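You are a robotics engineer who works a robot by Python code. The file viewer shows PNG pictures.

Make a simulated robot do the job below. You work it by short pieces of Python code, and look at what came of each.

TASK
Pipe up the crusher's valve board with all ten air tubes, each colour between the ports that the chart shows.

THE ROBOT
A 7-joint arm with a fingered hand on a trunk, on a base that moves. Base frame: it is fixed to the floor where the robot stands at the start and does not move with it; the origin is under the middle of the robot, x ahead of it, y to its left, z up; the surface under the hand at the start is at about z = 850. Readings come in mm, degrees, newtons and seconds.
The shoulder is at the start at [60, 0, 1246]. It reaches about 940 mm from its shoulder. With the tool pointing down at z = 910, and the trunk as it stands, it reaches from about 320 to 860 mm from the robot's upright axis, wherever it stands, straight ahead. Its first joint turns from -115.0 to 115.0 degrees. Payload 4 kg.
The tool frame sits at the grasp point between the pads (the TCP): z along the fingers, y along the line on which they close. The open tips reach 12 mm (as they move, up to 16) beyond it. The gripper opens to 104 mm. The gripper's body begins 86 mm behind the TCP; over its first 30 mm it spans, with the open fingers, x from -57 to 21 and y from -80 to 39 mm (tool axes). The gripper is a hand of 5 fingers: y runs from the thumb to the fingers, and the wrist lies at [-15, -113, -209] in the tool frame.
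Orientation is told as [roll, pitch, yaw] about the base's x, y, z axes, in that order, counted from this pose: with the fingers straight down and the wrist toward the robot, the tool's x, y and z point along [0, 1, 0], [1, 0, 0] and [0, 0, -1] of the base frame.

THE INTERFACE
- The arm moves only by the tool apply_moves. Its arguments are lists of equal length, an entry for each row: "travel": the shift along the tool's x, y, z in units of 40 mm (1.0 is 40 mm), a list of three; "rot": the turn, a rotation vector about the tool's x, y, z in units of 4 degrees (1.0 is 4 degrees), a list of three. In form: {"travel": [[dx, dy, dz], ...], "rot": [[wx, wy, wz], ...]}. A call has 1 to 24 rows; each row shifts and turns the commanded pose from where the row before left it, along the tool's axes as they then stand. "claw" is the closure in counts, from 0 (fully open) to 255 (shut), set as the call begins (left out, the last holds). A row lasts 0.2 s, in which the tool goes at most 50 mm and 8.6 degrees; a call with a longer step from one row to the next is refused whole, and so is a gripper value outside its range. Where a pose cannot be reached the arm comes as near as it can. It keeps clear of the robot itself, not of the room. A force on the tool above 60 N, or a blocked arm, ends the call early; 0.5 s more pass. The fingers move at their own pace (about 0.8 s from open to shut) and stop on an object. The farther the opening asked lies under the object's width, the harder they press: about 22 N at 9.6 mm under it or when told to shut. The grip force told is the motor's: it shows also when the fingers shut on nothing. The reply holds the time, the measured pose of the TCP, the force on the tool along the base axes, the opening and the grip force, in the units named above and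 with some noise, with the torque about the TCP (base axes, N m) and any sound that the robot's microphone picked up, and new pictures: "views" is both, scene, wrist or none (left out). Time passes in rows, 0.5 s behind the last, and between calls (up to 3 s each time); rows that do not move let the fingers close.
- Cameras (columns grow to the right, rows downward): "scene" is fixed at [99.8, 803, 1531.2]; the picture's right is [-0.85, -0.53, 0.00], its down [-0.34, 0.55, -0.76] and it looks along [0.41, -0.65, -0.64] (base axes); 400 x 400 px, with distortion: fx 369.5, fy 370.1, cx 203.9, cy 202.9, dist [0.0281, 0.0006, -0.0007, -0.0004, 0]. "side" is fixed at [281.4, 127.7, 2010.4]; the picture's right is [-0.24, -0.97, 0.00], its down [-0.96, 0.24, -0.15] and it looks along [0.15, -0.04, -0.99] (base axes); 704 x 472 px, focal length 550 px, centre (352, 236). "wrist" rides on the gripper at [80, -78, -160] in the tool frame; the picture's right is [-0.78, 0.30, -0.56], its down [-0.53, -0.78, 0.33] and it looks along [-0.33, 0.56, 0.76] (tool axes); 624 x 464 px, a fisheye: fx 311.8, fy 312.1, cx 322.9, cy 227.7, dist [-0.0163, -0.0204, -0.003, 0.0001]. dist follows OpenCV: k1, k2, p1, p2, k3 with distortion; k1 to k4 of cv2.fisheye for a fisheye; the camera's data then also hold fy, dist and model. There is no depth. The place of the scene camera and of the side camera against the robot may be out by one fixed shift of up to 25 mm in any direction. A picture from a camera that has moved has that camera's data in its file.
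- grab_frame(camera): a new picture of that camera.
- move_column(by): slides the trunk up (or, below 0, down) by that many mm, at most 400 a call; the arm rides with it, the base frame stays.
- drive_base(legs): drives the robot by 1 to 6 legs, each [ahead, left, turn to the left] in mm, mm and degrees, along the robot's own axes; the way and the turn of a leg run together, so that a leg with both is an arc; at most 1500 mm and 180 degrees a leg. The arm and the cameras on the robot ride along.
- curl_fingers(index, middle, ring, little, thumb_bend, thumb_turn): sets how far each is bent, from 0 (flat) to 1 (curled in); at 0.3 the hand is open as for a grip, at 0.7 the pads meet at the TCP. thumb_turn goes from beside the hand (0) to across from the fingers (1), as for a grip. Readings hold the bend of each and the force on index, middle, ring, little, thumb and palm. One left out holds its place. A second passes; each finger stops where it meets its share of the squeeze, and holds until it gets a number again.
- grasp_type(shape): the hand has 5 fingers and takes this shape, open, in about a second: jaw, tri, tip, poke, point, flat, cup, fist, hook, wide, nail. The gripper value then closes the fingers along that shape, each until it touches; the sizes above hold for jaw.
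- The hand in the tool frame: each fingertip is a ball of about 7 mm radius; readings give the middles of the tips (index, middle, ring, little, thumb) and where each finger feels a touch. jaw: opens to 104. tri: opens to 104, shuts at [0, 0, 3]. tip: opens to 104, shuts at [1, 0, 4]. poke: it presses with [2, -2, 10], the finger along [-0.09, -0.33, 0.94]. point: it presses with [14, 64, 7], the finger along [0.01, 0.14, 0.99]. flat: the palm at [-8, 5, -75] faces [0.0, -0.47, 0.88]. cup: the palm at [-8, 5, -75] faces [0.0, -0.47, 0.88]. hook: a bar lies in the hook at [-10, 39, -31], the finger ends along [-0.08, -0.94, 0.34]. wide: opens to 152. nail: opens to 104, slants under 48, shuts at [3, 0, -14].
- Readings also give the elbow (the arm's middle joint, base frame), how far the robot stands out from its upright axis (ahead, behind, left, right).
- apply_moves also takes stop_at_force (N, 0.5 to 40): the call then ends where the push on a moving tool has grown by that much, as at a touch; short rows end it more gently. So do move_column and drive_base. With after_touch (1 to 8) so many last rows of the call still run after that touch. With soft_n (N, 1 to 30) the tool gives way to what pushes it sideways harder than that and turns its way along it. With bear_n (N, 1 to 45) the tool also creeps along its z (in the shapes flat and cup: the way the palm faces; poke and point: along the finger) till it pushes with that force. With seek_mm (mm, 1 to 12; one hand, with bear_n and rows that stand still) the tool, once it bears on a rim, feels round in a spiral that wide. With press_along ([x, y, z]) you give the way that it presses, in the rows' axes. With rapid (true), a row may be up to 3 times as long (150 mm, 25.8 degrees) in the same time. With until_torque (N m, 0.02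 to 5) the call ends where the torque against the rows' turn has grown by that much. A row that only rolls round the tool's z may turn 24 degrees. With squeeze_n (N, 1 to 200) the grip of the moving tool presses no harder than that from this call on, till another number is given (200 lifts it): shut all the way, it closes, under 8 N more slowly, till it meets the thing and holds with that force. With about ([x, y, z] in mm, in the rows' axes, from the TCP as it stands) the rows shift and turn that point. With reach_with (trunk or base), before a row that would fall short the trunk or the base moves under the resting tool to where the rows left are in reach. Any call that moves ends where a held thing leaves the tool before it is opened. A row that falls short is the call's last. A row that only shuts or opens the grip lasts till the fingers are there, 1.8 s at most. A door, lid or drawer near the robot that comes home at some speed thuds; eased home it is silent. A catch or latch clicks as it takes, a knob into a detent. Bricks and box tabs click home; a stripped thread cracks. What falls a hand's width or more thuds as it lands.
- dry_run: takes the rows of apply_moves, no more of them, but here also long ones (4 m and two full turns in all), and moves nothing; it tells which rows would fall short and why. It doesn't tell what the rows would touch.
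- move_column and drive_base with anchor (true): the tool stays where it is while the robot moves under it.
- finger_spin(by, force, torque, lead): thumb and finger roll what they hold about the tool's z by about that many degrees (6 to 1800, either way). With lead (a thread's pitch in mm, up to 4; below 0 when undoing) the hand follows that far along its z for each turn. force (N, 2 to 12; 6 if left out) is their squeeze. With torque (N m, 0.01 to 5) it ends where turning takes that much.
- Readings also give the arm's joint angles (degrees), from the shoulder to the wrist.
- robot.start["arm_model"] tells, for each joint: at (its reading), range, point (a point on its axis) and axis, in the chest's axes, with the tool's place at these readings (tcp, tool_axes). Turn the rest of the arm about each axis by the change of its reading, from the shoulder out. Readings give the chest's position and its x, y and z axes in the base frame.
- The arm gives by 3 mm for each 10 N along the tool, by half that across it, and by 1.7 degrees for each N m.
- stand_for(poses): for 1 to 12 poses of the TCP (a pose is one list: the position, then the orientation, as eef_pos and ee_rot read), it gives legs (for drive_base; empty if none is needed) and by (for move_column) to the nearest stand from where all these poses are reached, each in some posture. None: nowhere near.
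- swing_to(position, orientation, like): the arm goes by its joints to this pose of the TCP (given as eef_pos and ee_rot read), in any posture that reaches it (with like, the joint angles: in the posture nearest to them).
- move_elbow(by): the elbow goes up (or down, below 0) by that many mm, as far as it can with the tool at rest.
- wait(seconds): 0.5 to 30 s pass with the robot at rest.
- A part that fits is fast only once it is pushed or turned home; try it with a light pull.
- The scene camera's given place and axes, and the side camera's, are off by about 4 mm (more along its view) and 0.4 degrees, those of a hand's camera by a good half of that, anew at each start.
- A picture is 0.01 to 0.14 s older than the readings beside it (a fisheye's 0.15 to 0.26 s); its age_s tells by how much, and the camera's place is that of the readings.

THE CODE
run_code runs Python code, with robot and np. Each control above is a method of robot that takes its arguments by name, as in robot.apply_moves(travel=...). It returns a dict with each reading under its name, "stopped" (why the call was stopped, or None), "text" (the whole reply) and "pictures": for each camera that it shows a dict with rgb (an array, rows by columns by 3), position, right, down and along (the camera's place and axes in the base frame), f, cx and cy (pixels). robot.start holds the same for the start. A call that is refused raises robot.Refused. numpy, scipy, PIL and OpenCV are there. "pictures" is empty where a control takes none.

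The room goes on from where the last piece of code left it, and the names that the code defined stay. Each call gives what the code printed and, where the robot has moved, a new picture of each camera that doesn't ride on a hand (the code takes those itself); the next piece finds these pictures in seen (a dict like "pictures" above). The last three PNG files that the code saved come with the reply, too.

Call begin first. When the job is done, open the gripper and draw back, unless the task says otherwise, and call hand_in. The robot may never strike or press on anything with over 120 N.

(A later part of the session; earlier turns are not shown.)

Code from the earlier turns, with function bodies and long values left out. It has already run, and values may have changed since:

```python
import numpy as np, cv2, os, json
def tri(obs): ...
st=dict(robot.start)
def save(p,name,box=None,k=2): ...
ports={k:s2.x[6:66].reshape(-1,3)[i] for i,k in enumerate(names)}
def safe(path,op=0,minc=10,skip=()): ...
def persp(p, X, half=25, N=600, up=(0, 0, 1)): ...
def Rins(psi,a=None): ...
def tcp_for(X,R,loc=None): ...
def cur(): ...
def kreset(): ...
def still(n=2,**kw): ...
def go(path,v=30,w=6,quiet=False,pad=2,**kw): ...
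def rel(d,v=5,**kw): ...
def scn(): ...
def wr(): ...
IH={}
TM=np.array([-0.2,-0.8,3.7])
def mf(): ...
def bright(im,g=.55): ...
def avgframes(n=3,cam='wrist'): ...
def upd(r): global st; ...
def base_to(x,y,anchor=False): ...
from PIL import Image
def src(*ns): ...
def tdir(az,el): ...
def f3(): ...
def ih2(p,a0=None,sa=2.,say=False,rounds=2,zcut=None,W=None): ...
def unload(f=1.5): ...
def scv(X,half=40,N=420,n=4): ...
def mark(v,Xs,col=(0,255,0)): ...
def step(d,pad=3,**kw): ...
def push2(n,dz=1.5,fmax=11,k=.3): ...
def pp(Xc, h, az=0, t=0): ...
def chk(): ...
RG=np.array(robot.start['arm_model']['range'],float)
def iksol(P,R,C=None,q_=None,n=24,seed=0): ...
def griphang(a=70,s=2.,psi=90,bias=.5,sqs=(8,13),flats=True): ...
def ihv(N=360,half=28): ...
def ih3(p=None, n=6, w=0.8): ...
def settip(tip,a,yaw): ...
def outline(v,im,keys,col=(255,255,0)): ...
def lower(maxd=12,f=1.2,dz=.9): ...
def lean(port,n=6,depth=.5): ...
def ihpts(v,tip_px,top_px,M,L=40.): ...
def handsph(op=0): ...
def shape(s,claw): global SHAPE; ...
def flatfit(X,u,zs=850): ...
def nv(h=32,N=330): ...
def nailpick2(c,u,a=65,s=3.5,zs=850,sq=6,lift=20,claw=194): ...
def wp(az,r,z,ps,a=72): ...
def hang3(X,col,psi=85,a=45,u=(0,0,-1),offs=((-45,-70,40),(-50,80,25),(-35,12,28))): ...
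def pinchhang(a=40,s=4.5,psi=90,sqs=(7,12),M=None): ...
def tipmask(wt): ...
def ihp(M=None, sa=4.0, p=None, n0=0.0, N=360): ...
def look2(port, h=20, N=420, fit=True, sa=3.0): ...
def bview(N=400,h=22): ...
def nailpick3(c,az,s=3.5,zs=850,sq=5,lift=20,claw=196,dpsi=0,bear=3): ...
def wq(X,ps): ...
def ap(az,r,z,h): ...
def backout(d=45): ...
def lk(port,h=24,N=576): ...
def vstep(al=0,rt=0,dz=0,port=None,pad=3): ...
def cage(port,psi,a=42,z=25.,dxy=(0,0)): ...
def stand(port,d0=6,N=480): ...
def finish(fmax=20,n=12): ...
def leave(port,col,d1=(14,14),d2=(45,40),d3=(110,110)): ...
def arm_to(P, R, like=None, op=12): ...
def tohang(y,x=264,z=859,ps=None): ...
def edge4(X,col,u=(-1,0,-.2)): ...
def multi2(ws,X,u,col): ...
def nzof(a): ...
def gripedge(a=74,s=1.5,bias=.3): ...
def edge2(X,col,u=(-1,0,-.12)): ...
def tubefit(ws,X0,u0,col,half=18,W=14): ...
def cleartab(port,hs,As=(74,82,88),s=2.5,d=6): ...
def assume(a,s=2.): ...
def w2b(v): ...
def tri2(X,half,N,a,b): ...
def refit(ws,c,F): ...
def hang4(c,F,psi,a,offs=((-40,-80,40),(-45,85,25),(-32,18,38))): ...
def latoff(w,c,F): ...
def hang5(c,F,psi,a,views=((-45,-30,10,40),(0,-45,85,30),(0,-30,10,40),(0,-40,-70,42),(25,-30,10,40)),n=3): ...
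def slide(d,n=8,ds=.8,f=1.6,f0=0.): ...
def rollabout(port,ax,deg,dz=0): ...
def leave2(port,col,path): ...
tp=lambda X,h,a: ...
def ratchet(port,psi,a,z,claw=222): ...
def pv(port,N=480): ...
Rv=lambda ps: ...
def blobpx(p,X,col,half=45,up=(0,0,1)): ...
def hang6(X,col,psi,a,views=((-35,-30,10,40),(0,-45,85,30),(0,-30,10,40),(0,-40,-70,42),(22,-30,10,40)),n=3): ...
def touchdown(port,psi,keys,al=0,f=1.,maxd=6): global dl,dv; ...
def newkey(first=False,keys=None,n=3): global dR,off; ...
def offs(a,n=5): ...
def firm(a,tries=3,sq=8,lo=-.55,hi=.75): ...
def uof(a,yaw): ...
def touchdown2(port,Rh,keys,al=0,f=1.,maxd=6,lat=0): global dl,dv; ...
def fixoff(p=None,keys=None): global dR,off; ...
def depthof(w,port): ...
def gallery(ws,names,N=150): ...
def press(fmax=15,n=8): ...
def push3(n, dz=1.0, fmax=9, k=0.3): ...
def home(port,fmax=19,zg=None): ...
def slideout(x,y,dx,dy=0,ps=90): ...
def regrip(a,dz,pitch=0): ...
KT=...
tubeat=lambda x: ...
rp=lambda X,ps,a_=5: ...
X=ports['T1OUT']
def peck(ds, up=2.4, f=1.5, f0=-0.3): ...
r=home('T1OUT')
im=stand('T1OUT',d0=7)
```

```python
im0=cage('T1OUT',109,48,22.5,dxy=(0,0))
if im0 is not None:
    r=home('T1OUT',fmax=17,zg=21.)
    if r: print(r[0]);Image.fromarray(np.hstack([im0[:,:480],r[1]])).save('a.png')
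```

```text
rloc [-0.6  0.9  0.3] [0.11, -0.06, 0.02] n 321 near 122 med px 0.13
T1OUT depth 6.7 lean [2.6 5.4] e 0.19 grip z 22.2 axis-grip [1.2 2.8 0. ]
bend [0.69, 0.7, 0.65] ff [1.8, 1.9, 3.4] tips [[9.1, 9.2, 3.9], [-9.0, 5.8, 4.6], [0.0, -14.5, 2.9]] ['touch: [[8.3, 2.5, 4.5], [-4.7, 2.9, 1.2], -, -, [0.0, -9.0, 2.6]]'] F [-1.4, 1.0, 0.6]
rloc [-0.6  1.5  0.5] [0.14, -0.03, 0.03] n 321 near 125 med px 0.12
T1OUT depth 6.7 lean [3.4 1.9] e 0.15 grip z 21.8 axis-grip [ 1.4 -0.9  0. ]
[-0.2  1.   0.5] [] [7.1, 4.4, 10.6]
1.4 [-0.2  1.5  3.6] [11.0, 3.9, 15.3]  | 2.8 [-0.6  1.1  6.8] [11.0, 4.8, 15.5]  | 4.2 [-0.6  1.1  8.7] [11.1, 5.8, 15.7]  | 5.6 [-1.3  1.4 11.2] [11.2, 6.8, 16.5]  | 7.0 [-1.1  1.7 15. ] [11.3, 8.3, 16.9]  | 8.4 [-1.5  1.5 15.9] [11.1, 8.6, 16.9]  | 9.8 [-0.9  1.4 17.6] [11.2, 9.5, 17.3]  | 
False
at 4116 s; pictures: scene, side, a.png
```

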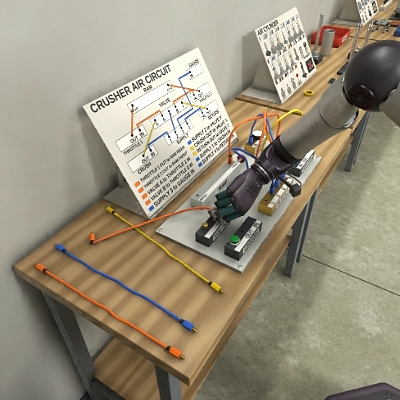

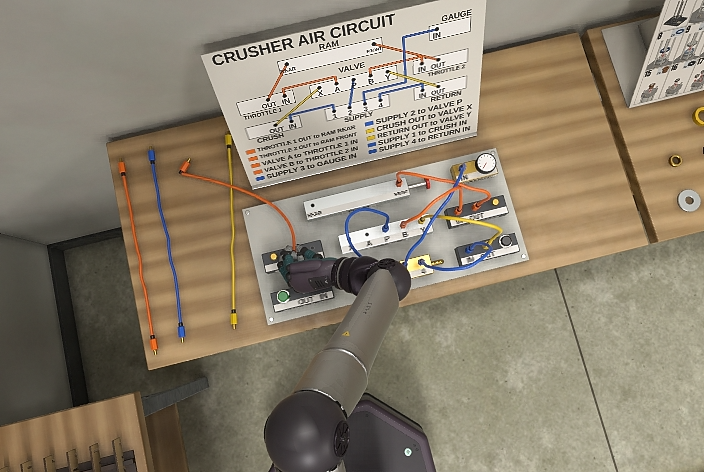

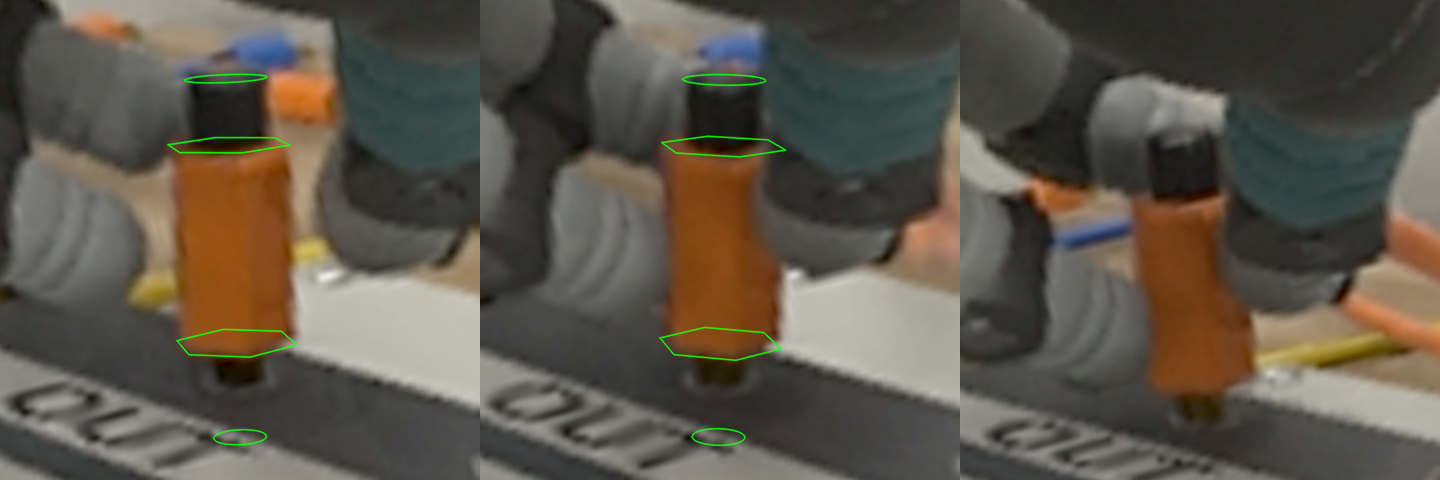

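```python
step([0,0,2.5]);print(mf());im=stand('T1OUT',d0=7);L=np.degrees(-IH['sF'][:2,2]);ims=[im[:,:480]]
ax=np.array([L[1],-L[0],0])/np.hypot(*L)
for i in range(3):
    ok=rollabout('T1OUT',ax,2.2)
    if ok: break
im=stand('T1OUT',d0=8);ims.append(im);Image.fromarray(np.hstack(ims)).save('a.png')
```

```text
[-1.   1.2 15.1]
rloc [-0.9  2.2  5.4] [0.6, -0.51, 0.16] n 274 near 81 med px 0.15
T1OUT depth 6.1 lean [-3.4  4.5] e 0.18 grip z 19.8 axis-grip [ 0.2 -0.7  0. ]
[-1.3  1.4 14.1] [] [11.2, 8.5, 16.4]
[-0.3  2.5 14. ] [] [10.8, 8.7, 15.9]
[-1.2  2.4 12.2] [] [10.6, 8.2, 15.5]
rloc [-0.5  1.4  2.5] [-0.03, -0.5, -0.01] n 306 near 108 med px 0.14
T1OUT depth 6.8 lean [-0.8 -0.8] e 0.14 grip z 19.3 axis-grip [-0.7 -0.9  0. ]
at 4120 s; pictures: scene, side, a.png
```

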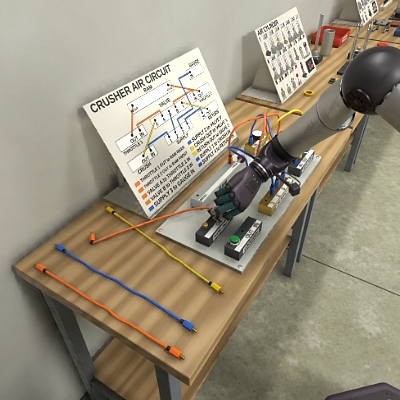

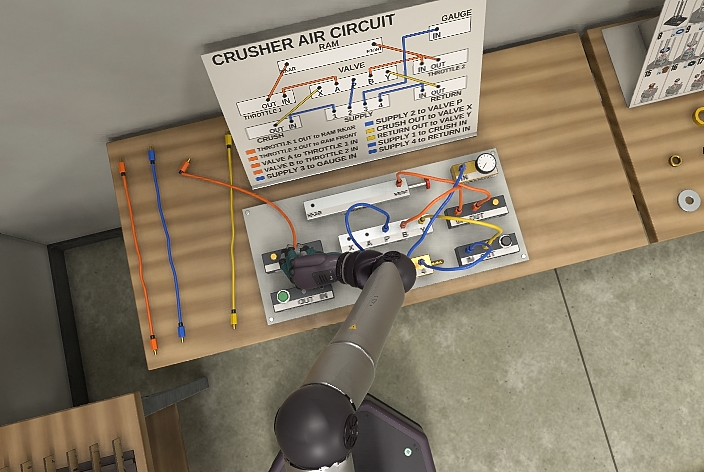

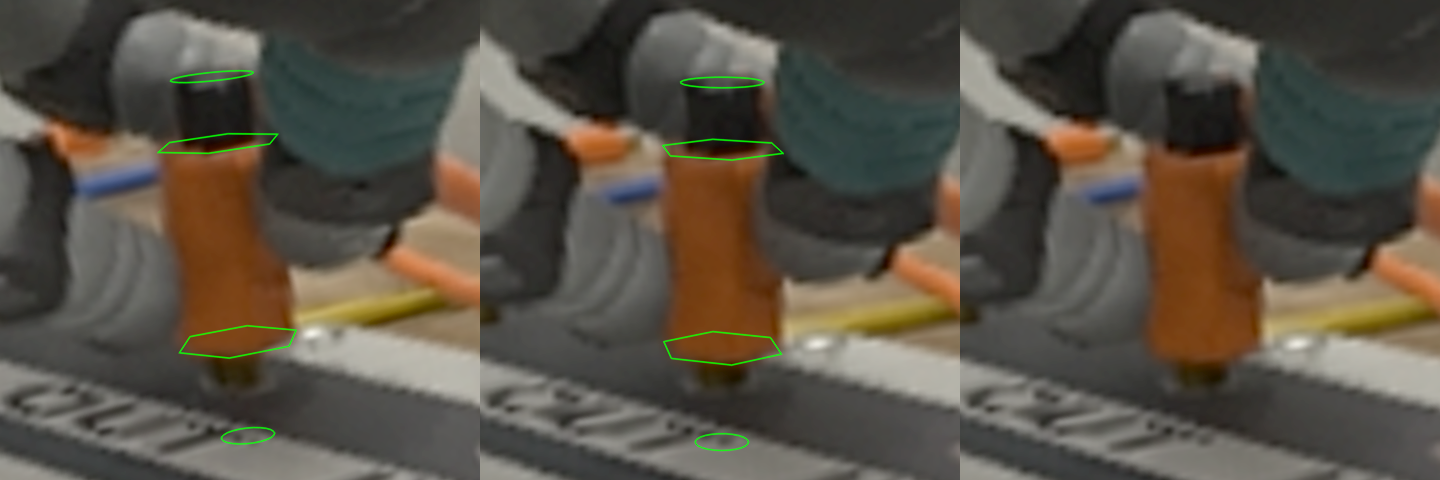

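```python
ok=push2(7,1.3,20,k=0.)
if ok: push2(2,1.2,15,k=0.)
im=stand('T1OUT',d0=9 if ok else 7);Image.fromarray(im).save('a.png')
```

```text
1.3 [-1.5  1.4 13.1] [11.3, 8.4, 15.6]  | 2.6 [-1.2  0.9 15. ] [11.0, 8.9, 15.8]  | >> ['heard: snap']
3.9 [-1.4  2.  13. ] [13.9, 7.4, 15.2] ['heard: snap'] | 
1.2 [ 0.1  1.8 14.7] [16.6, 7.8, 15.8]  | 2.4 [-2.1  1.6 17.3] [19.0, 7.8, 15.7]  | 
rloc [-0.1  1.8  5.1] [0.47, -0.44, 0.01] n 298 near 109 med px 0.15
T1OUT depth 10.5 lean [-1.3 -1.3] e 0.15 grip z 15.6 axis-grip [-1.3 -1.3  0. ]
at 4124 s; pictures: scene, side, a.png
```

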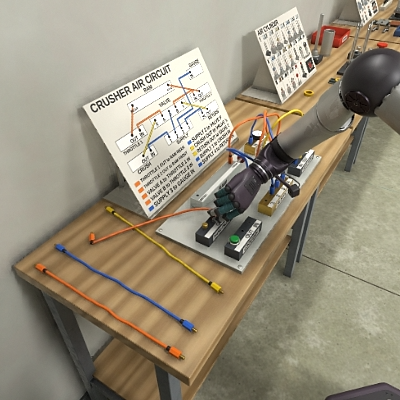

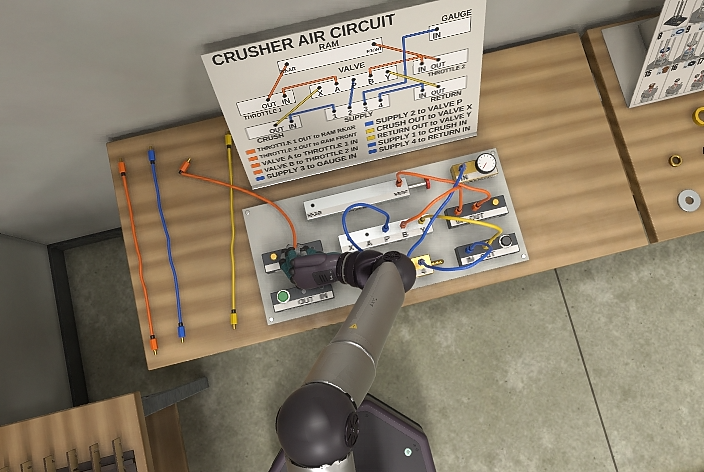

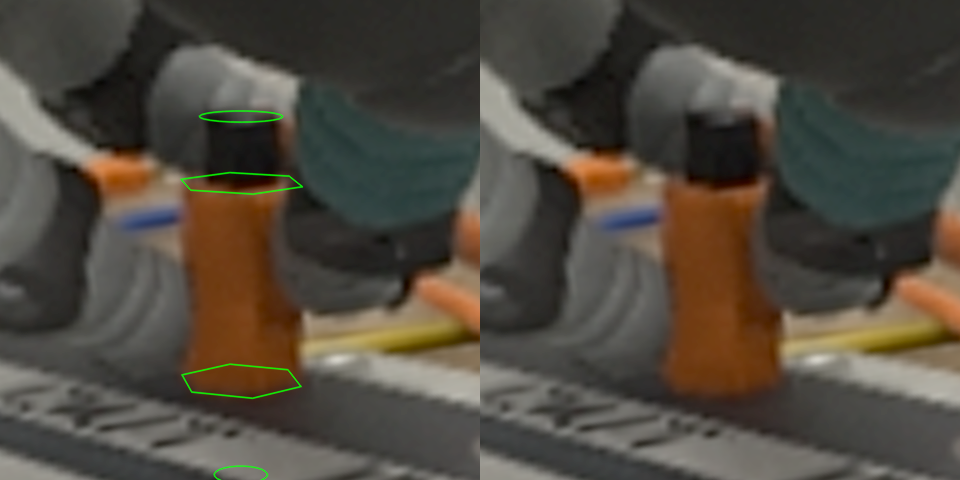

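```python
leave('T1OUT','o',d2=(40,30),d3=(90,80))
wa=wr();save(bright(wa['rgb'],.8),'a.png',k=1.4);print(st['joint angles'])
```

```text
pull [12.6, 8.2, 3.2, 0.1, 0.0, 0.2, -0.2, -1.5, -4.5] []
[9.7, 52.9, -29.8, 92.4, -95.5, -89.8, -21.1]
at 4142 s; pictures: scene, side, a.png
```

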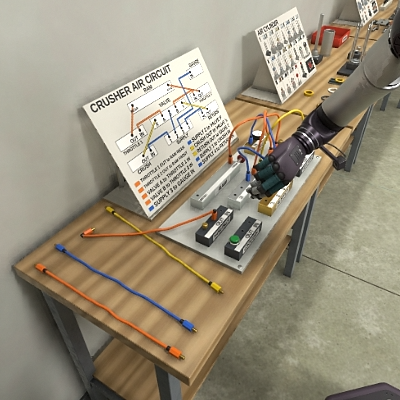

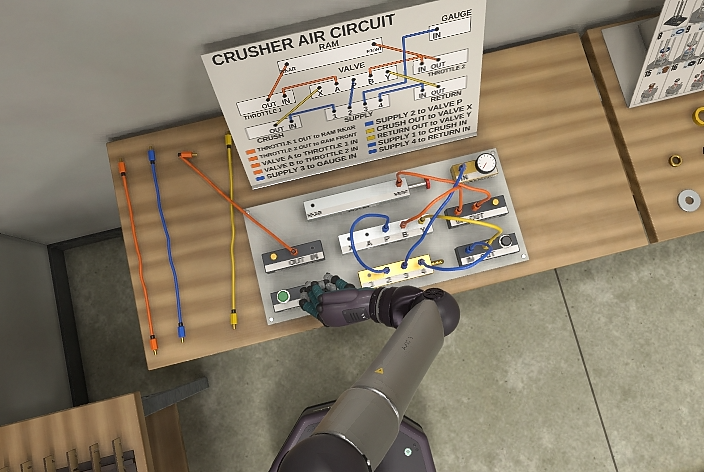

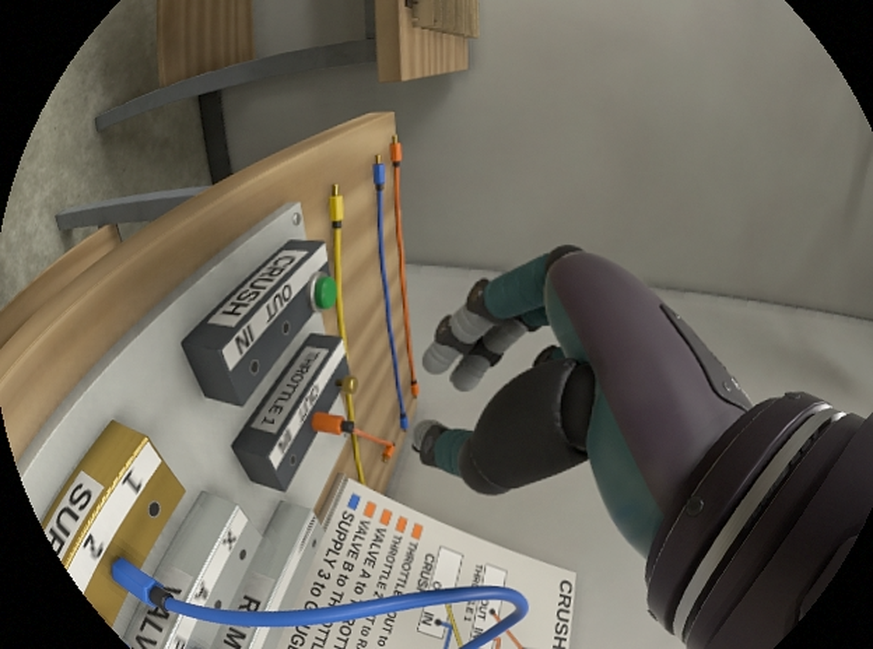

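```python
cleartab('REAR',[75,82,90,97,105,115],As=(68,72,76),s=1.8)
R=Rins(112,10);path=[(np.array([400,260,1020.]),Rins(105,30))]
if safe(path,op=10,minc=10): go(path,v=30,quiet=True)
upd(robot.move_column(by=50,anchor=True));kreset();base_to(-100,280,anchor=True)
path=[(np.array([510,320,990.]),R)]
if safe(path,op=10,minc=10): go(path,v=30,quiet=True);still(2);wa=wr()
path=[(np.array([545,290,935.]),R)]
if safe(path,op=10,minc=10): go(path,v=20,quiet=True);still(2);wb=wr()
A_,u_=tubefit([wa,wb,scn()],[555,283,885],tdir(35.6,-15),'o',half=16,W=16)
Image.fromarray(bright(mark(persp(wb,A_,90,500),[A_,A_+u_*30,A_-u_*30]),.8)).save('a.png')
```

```text
REAR 68 75:3 ind/ram | 82:3 ind/ram | 90:3 ind/ram | 97:3 ind/ram | 105:3 ind/ram | 115:-4 cam/crush
REAR 72 75:2 ind/ram | 82:2 ind/ram | 90:2 ind/ram | 97:2 ind/ram | 105:2 ind/ram | 115:-6 cam/crush
REAR 76 75:-5 cam/table | 82:-5 cam/table | 90:-5 cam/table | 97:-5 cam/table | 105:-5 cam/table | 115:-15 cam/plate
base [-102.2, 280.5, 0.2] [400.0, 259.6, 1021.0]
tube [549.5 283.1 868.7] az 37.3 el -8.5 n 18 rms 0.14 dia 6.2
at 4153 s; pictures: scene, side, a.png
```

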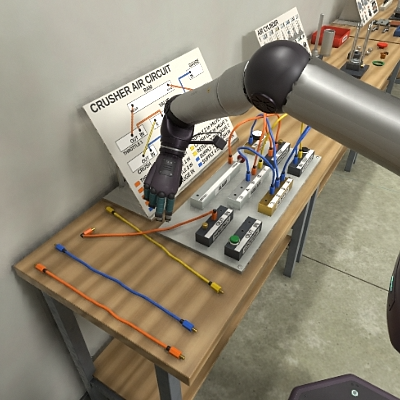

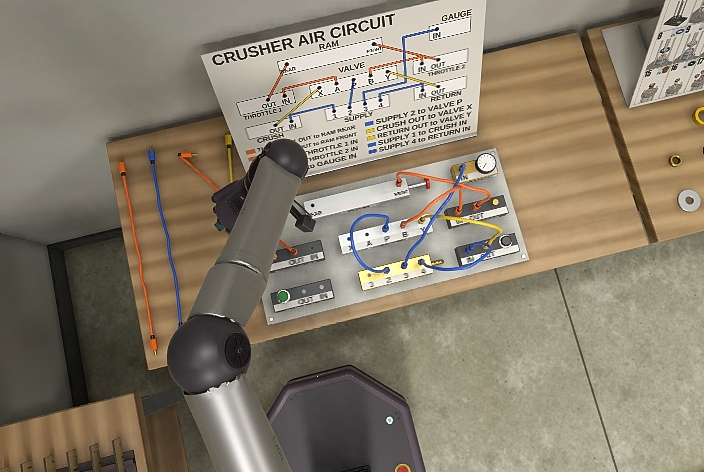

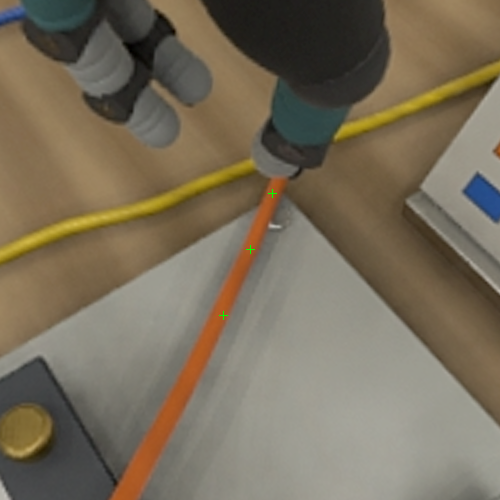

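```python
A2,u2=tubefit([wa,wb,scn()],[515,256,882],tdir(36,-25),'o',half=12,W=16)
Xr=np.array([A2[0],A2[1],max(870,A2[2]-11)]);path=[rp(Xr+[0,0,45],118,2),rp(Xr,118,2)]
if safe(path,op=10,minc=2):
    go(path[:1],v=15,quiet=True);go(path[1:],v=6,quiet=True,stop_at_force=2);still(6,claw=250,squeeze_n=9)
    root=ports['T1OUT'];at=lambda az,r,z:np.r_[(root+tdir(az,0)*r)[:2],z]
    path=[rp(at(38,110,905),118,2),rp(at(48,190,960),122,2)]
    if safe(path,op=0,minc=4): go(path,v=14,quiet=True,stop_at_force=3)
    save(bright(wr()['rgb'],.8),'a.png',k=1.4)
```

```text
tube [515.5 257.  884.2] az 37.5 el -20.7 n 27 rms 0.08 dia 6.4
at 4166 s; pictures: scene, side, a.png
```

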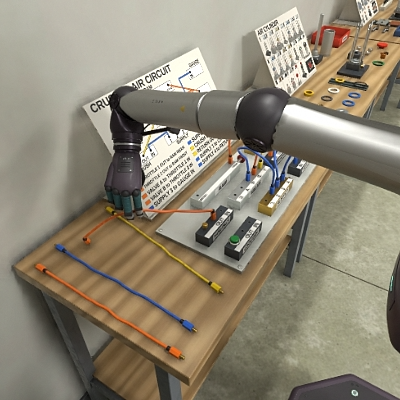

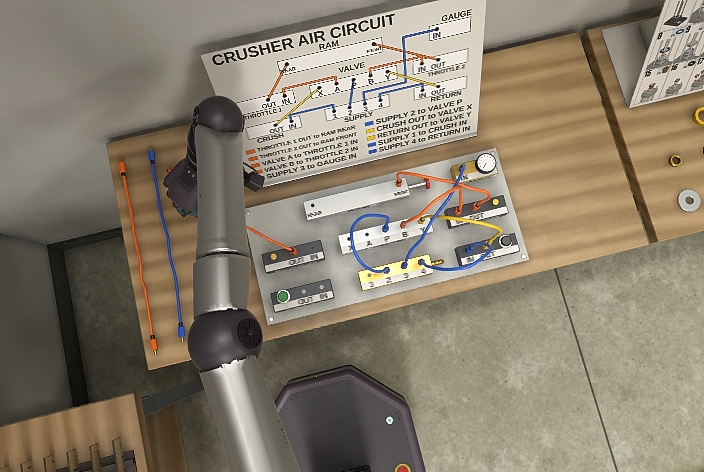

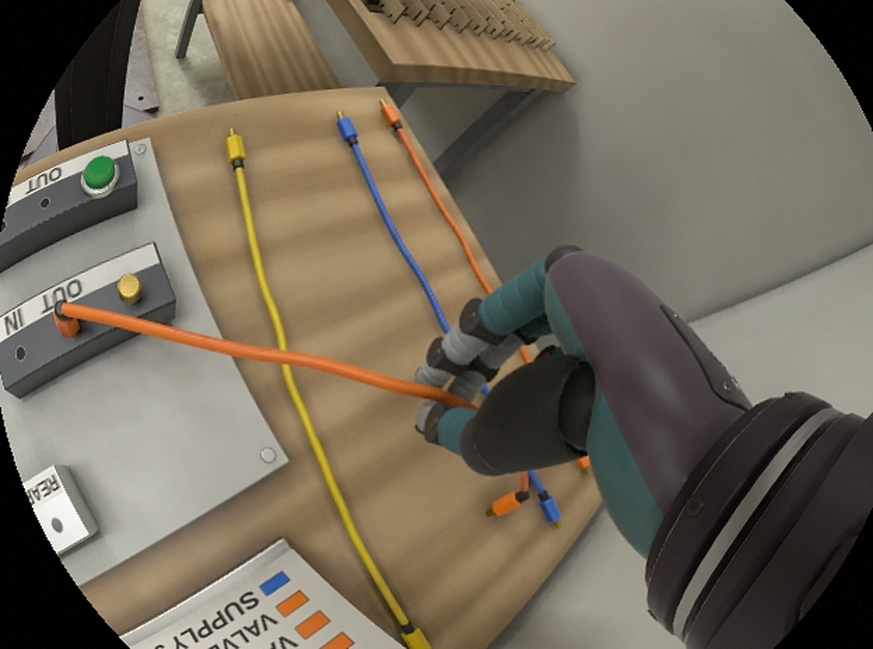

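```python
path=[rp(at(55,215,1000),125,2),rp(at(75,218,1000),140,2),rp(at(100,218,1000),160,2),rp(at(128,218,990),180,2)]
if safe(path,op=0,minc=4): go(path,v=16,w=5,quiet=True,stop_at_force=3);still(3)
save(bright(wr()['rgb'],.8),'a.png',k=1.4);print(st['joint angles'])
```

```text
t 4175.9 pos [423.6, 427.4, 1002.4] rot [-1.8, -0.1, 158.9] F [-0.8, -1.7, -0.8] T [0.0, 0.0, -0.02] w 1.1 ff [0.1, 0.0, 0.1, 0.1, 0.0, 0.0] stop stopped in row 16: the force on the tool changed by as much as was asked; the commanded pose now lies on the row's line, as far along as the tool got ["joints allow a turn about the tool's z of: [340.0, -200.0]", "stopped in row 16: the force on the tool changed by as much as was asked; the commanded pose now lies on the row's line, as far along as the tool got"]
[-30.3, 63.2, -36.9, 67.1, -133.3, -97.2, 10.1]
at 4177 s; pictures: scene, side, a.png
```

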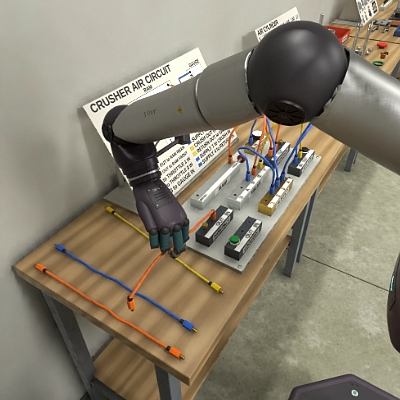

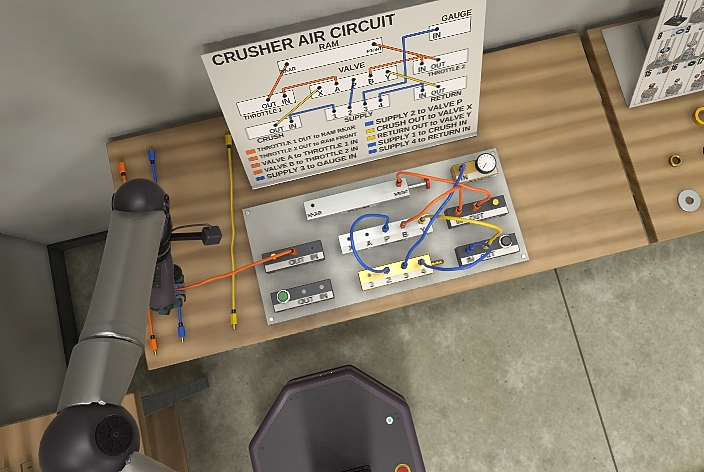

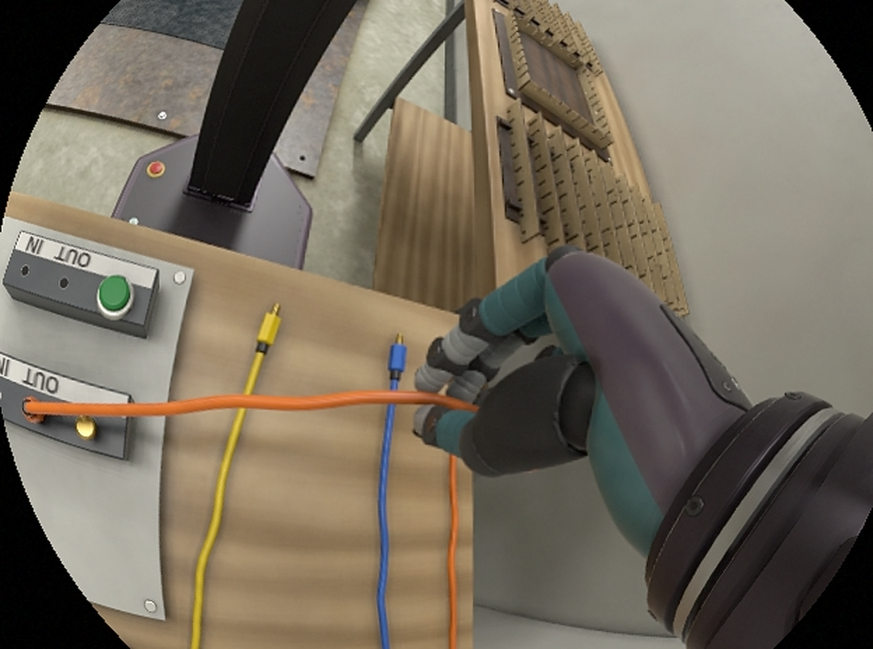

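```python
path=[rp(at(115,212,995),168,2),rp(at(130,212,970),176,2),rp(at(131,218,900),176,2)]
if safe(path,op=0,minc=4): go(path,v=12,w=5,quiet=True,stop_at_force=4);still(3)
save(bright(wr()['rgb'],.8),'a.png',k=1.4);print(st['joint angles'],st['elbow'])
```

```text
[-36.0, 63.8, -34.4, 92.0, -139.3, -76.7, -14.6] [212.3, 463.8, 1378.2]
at 4187 s; pictures: scene, side, a.png
```

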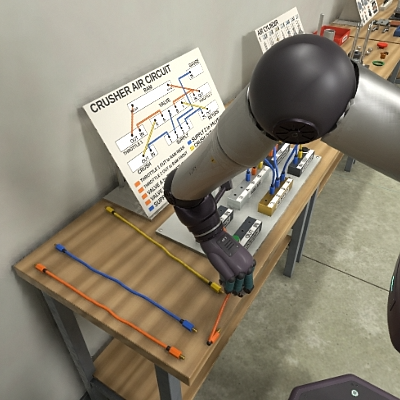

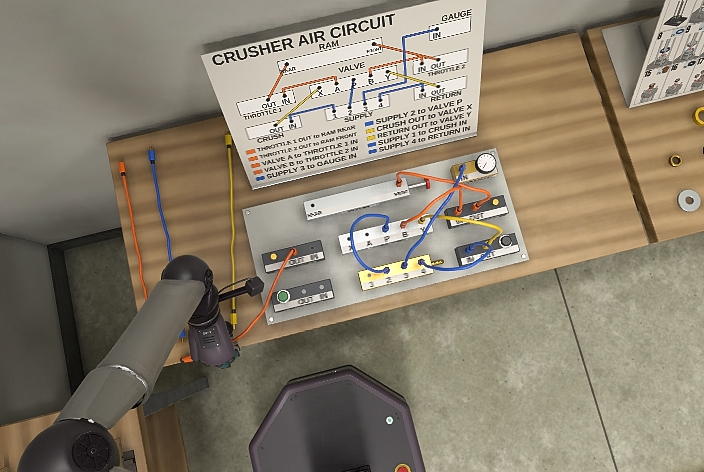

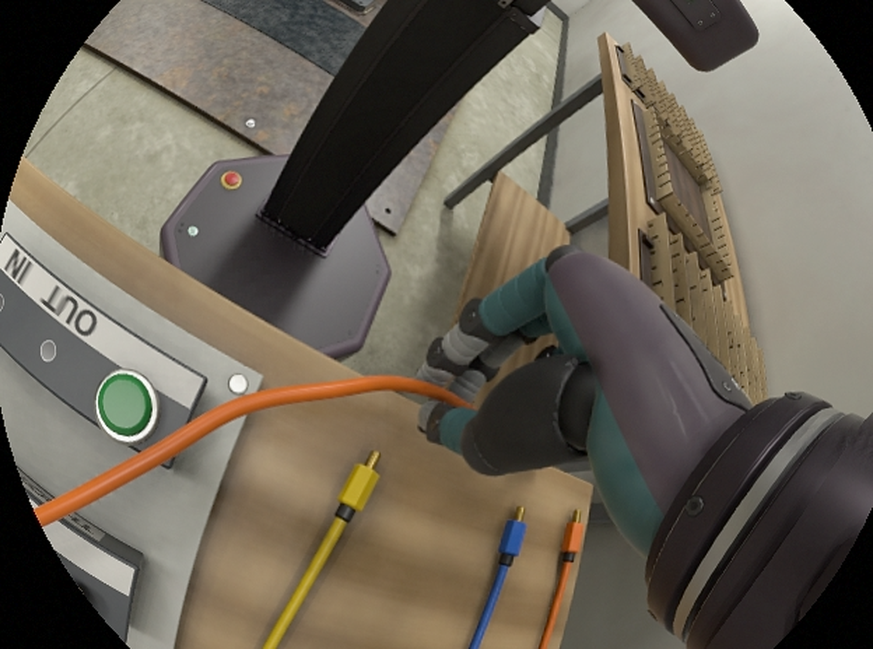

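```python
path=[rp(at(130,222,895),212,2),rp(at(129,224,868),214,2)]
if safe(path,op=0,minc=4):
    go(path,v=10,w=5,quiet=True,stop_at_force=4);still(6,claw=205,squeeze_n=12);rel([0,0,60],v=12,quiet=True);still(3)
    p_,R_=cur();path=[rp([300,400,990],150,2),rp([290,420,990],95,10)]
    if safe(path,op=10,minc=10): go(path,v=25,w=8,quiet=True);still(2)
wa=wr();Image.fromarray(np.hstack([bright(persp(wa,[280,440,840],110,480)['rgb'],.8),bright(scv([280,440,840],110,480)['rgb'],.8)])).save('a.png');print(st['joint angles'],st['elbow'])
```

```text
[-51.3, 47.1, -55.0, 125.7, -87.2, -71.7, 16.5] [117.2, 480.5, 1463.2]
at 4199 s; pictures: scene, side, a.png
```

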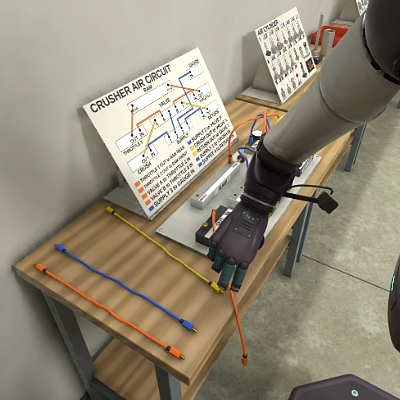

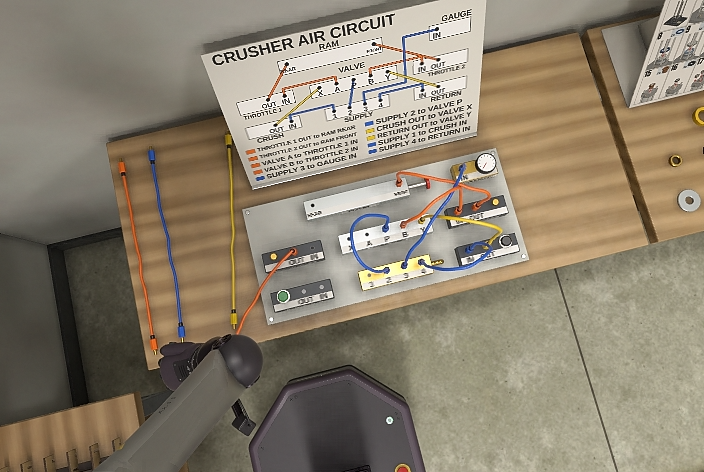

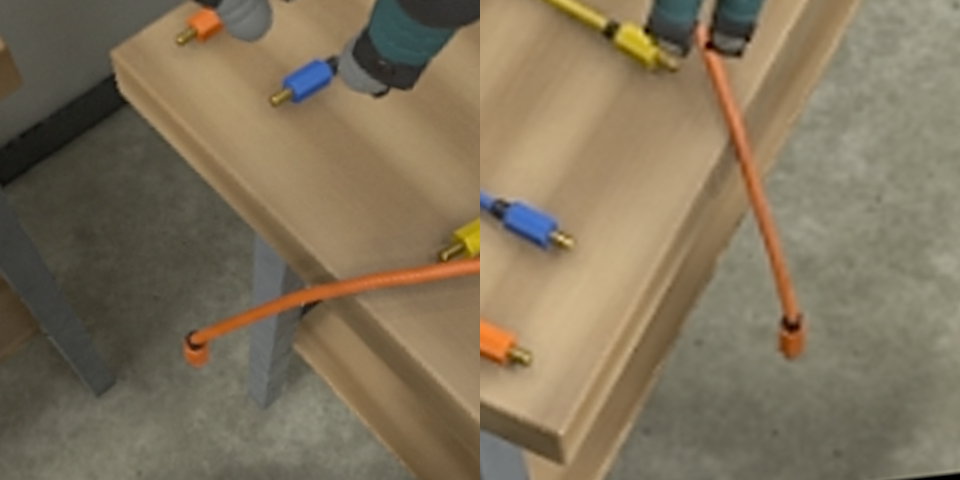

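```python
Xh,e=tri([(persp(wa,[280,440,840],110,480),np.array([196,352.])),(scv([280,440,840],110,480),np.array([792-480,340.]))]);print(Xh,e)
base_to(-215,270);upd(robot.move_column(by=-80,anchor=True));kreset();still(1)
R=Rins(100,76);path=[(tcp_for([190,440,900],Rins(100,40),TM),Rins(100,40)),(tcp_for(Xh+[-40,-5,45],R,TM),R)]
if safe(path,op=12,minc=8):
    go(path,v=25,w=8,quiet=True);print(st['joint angles'],st['chest position'])
    ims=hang6(Xh,'o',100,76,views=((-35,-30,10,40),(0,-45,65,30),(0,-30,10,40),(0,-40,-70,42),(22,-30,10,40)))
    if ims is not None: Image.fromarray(np.hstack(ims)).save('a.png');print(IH['ec'],IH['eF'][:,2]*100)
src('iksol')
```

```text
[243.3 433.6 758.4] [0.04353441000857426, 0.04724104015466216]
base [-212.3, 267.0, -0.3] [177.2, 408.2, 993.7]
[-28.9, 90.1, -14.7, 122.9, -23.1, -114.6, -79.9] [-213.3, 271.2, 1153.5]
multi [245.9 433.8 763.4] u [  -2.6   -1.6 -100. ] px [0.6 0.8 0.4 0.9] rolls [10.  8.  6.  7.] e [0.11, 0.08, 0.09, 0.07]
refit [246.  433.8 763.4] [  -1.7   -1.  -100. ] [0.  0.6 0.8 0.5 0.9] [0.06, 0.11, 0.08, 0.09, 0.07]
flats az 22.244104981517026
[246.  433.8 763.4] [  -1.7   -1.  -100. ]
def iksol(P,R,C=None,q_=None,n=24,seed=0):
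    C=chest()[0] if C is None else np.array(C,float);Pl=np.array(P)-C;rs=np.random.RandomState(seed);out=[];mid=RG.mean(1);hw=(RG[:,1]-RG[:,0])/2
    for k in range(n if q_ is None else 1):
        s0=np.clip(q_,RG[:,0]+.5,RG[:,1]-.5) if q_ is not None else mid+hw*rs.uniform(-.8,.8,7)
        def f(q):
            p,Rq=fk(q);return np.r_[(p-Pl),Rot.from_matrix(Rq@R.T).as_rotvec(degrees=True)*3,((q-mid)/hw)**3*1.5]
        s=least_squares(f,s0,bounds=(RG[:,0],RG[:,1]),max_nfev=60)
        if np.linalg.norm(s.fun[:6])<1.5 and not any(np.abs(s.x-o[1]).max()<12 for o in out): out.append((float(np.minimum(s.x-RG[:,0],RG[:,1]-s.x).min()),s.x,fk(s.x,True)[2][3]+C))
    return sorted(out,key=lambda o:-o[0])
at 4218 s; pictures: scene, side, a.png
```

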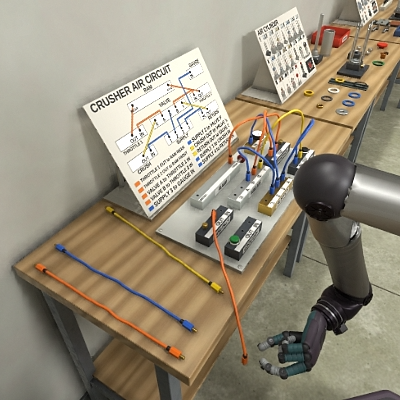

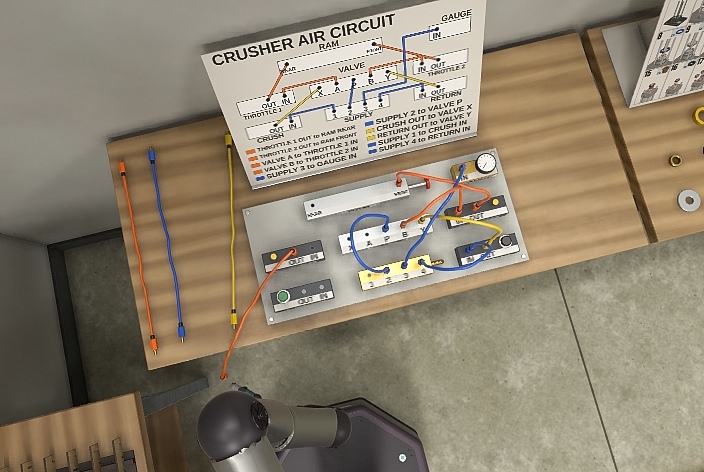

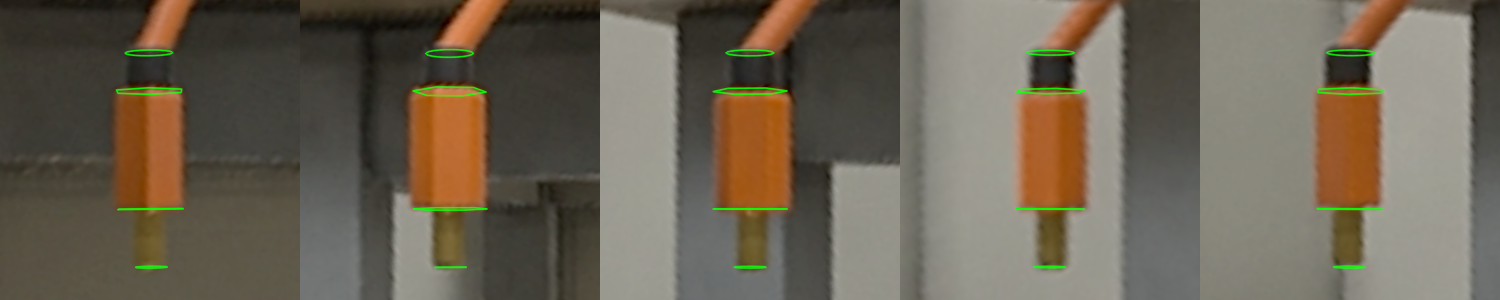

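```python
print(RG.tolist())
def follow(poses,C,q):
    for P,R in poses:
        s=iksol(P,R,C=C,q_=np.array(q,float))
        if not s: print('   none');return
        q=s[0][1];print('   m %.0f'%s[0][0],np.round(q).tolist(),s[0][2].round())
Xr=ports['REAR']
for C in ([-212,267,1230],[-150,290,1230],[-90,290,1230],[-90,290,1150]):
    print(C);follow([tp([250,430,900],175,76),tp([330,380,1000],150,76),tp([450,280,1020],120,76),tp(Xr+[0,0,80],100,74),tp(Xr+[0,0,20],100,72),tp(Xr+[0,0,22],100,44)],C,st['joint angles'])
```

```text
[[-112.0, 112.0], [-18.0, 155.0], [-147.0, 147.0], [2.0, 152.0], [-164.0, 164.0], [-115.0, 115.0], [-172.0, 172.0]]
[-212, 267, 1230]
   m 29 [22.0, 91.0, 27.0, 123.0, -39.0, -83.0, -125.0] [ 172.  138. 1221.]
   m 27 [8.0, 66.0, 31.0, 125.0, 4.0, -88.0, -110.0] [ 165.  225. 1370.]
   m 47 [-11.0, 59.0, 9.0, 100.0, 42.0, -68.0, -102.0] [ 143.  324. 1410.]
   m 62 [-16.0, 76.0, -16.0, 67.0, 74.0, -47.0, -110.0] [ 174.  361. 1314.]
   m 60 [-18.0, 85.0, -21.0, 62.0, 78.0, -44.0, -106.0] [ 179.  374. 1263.]
   m 66 [-11.0, 73.0, -19.0, 68.0, 82.0, -18.0, -101.0] [ 176.  334. 1332.]
[-150, 290, 1230]
   m 22 [36.0, 101.0, 24.0, 130.0, -52.0, -83.0, -137.0] [ 189.   90. 1165.]
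   m 17 [22.0, 78.0, 40.0, 135.0, -8.0, -98.0, -125.0] [ 227.  163. 1304.]
   m 35 [1.0, 58.0, 20.0, 113.0, 35.0, -80.0, -102.0] [ 207.  288. 1415.]
   m 62 [-14.0, 70.0, -12.0, 84.0, 62.0, -53.0, -98.0] [ 229.  368. 1351.]
   m 69 [-21.0, 80.0, -23.0, 78.0, 68.0, -46.0, -90.0] [ 232.  412. 1290.]
   m 68 [-18.0, 70.0, -29.0, 84.0, 46.0, -16.0, -57.0] [ 223.  390. 1350.]
[-90, 290, 1230]
   m 19 [45.0, 111.0, 18.0, 133.0, -62.0, -83.0, -149.0] [ 201.   59. 1106.]
   m 8 [32.0, 95.0, 43.0, 142.0, -23.0, -107.0, -144.0] [ 265.  106. 1197.]
   m 21 [11.0, 62.0, 33.0, 123.0, 30.0, -94.0, -106.0] [ 274.  234. 1393.]
   m 52 [-9.0, 65.0, -5.0, 96.0, 54.0, -63.0, -93.0] [ 283.  343. 1376.]
   m 61 [-23.0, 77.0, -22.0, 91.0, 62.0, -51.0, -80.0] [ 283.  423. 1310.]
   m 55 [-17.0, 65.0, -25.0, 97.0, 36.0, -25.0, -50.0] [ 272.  382. 1381.]
[-90, 290, 1150]
   m 5 [40.0, 101.0, 24.0, 147.0, -54.0, -89.0, -152.0] [ 231.   68. 1083.]
   m 2 [15.0, 61.0, 45.0, 150.0, 10.0, -105.0, -116.0] [ 264.  214. 1322.]
   m 24 [-4.0, 40.0, 19.0, 128.0, 43.0, -77.0, -100.0] [ 194.  306. 1418.]
   m 50 [-11.0, 53.0, -7.0, 102.0, 57.0, -57.0, -98.0] [ 244.  346. 1360.]
   m 53 [-21.0, 64.0, -20.0, 99.0, 60.0, -50.0, -86.0] [ 261.  405. 1306.]
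   m 51 [-17.0, 52.0, -26.0, 101.0, 42.0, -20.0, -62.0] [ 234.  372. 1364.]
at 4218 s; pictures: none, as the robot has not moved
```

```python
ims=griphang(78,s=1.8,psi=90,bias=.5,sqs=())
if ims is not None: offs(78);Image.fromarray(np.hstack(ims)).save('a.png');print(st['joint angles'])
```

```text
[(47.8, 'mid', 'table'), (58.2, 'thumb', 'table')] [-77.1   0.7  82.2]
a 78.0 yaw -1.5 s 0.9 c [ 0.7 -1.6  3.8] tip [22.  -2.1  8.3] e 0.22
feel [ 1.2 -1.8 -1.7] [1.3 1.1 2.2]
bend [0.66, 0.66, 0.65] ff [1.3, 1.1, 2.2] tips [[8.4, 13.1, 3.5], [-8.6, 13.1, 3.2], [0.3, -13.4, 2.9]] ['touch: [[8.6, 7.1, 5.5], [-8.1, 8.4, 1.9], -, -, [-0.6, -6.6, 1.3]]'] F [0.0, 0.3, -0.2]
a 78.4 yaw -1.5 s 1.0 c [0.8 0.3 3.9] tip [22.1 -0.3  8.3] e 0.24
offs [ 1.6 -2.1 -1.8] mean -1.03 [1.2 1.1 2.2] [13.1, 13.1, -13.4]
[-2.8, 94.3, 13.2, 113.6, -24.2, -99.0, -106.3]
at 4227 s; pictures: scene, side, a.png
```

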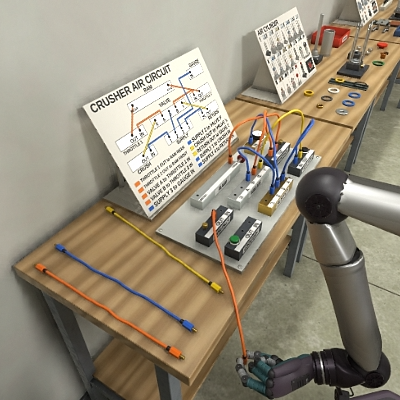

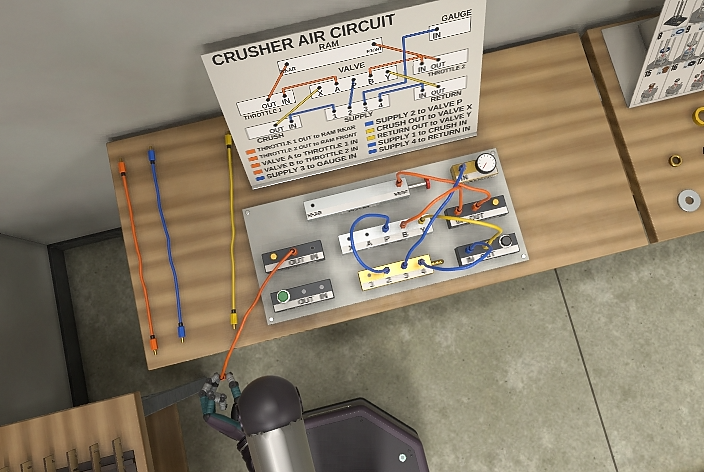

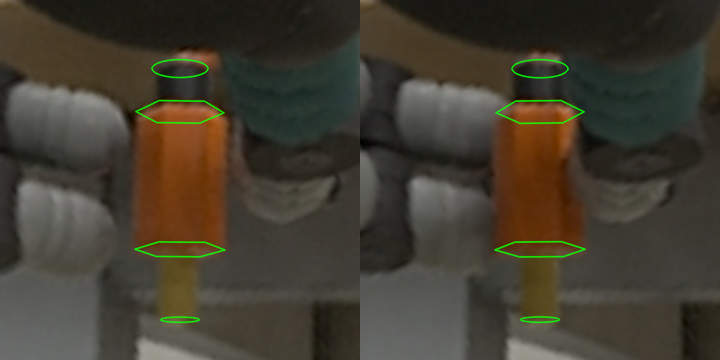

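```python
still(3,squeeze_n=6.5);m,Ff=offs(78,4);ih2(avgframes(2),77,3.);Image.fromarray(ihv(420)).save('a.png')
```

```text
offs [ 2.6 -2.2 -2.2] mean -1.03 [2.5 2.8 5. ] [12.4, 12.8, -11.9]
a 76.6 yaw -3.9 s 0.9 c [0.8 0.4 3.8] tip [21.9 -1.1  8.9] e 0.20
at 4229 s; pictures: scene, side, a.png
```

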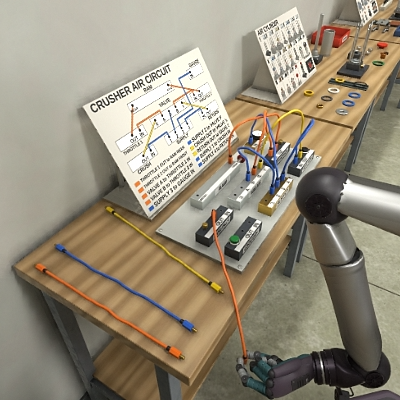

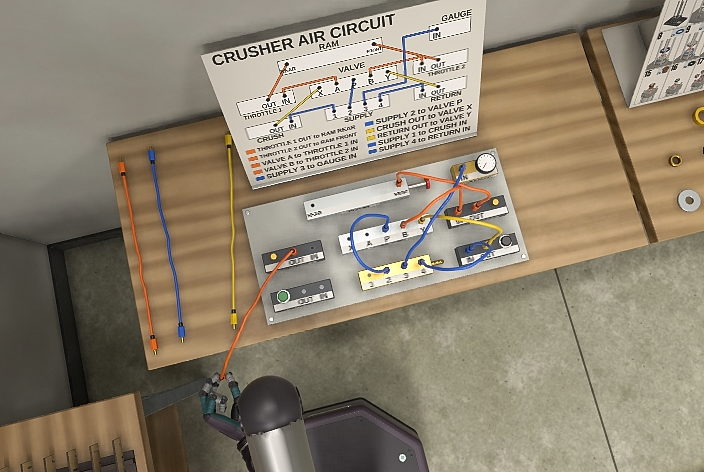

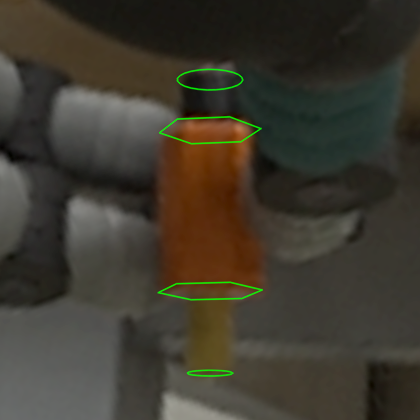

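```python
upd(robot.move_column(by=85));kreset()
path=[pp([262,418,920],172),pp([330,350,1060],155),pp([410,260,1180],135),pp([450,222,1220],125)]
if safe(path,op=0,minc=8):
    go(path,v=30,w=6,quiet=True);p=avgframes(2);ih2(p,75,4.);offs(76,2);chk()
    Image.fromarray(np.hstack([ihv(480),bright(persp(scn(),[456,212,1060],220,480)['rgb'],.8)])).save('a.png')
```

```text
offs [ 2.  -1.9 -1.8] mean -0.89 [2.3 2.5 4.7] [12.4, 11.8, -11.9]
ff [2.2, 2.5, 4.7] tips [[9.3, 12.4, 3.4], [-8.5, 11.8, 2.6], [0.3, -11.9, 3.5]] F [ 0.1 -0.5 -0.4] q [13.0, 31.0, 25.0, 112.0, 34.0, -53.0, -111.0]
a 72.7 yaw -1.6 s 1.4 c [1.4 0.  3.4] tip [22.2 -0.6  9.9] e 0.26
at 4235 s; pictures: scene, side, a.png
```

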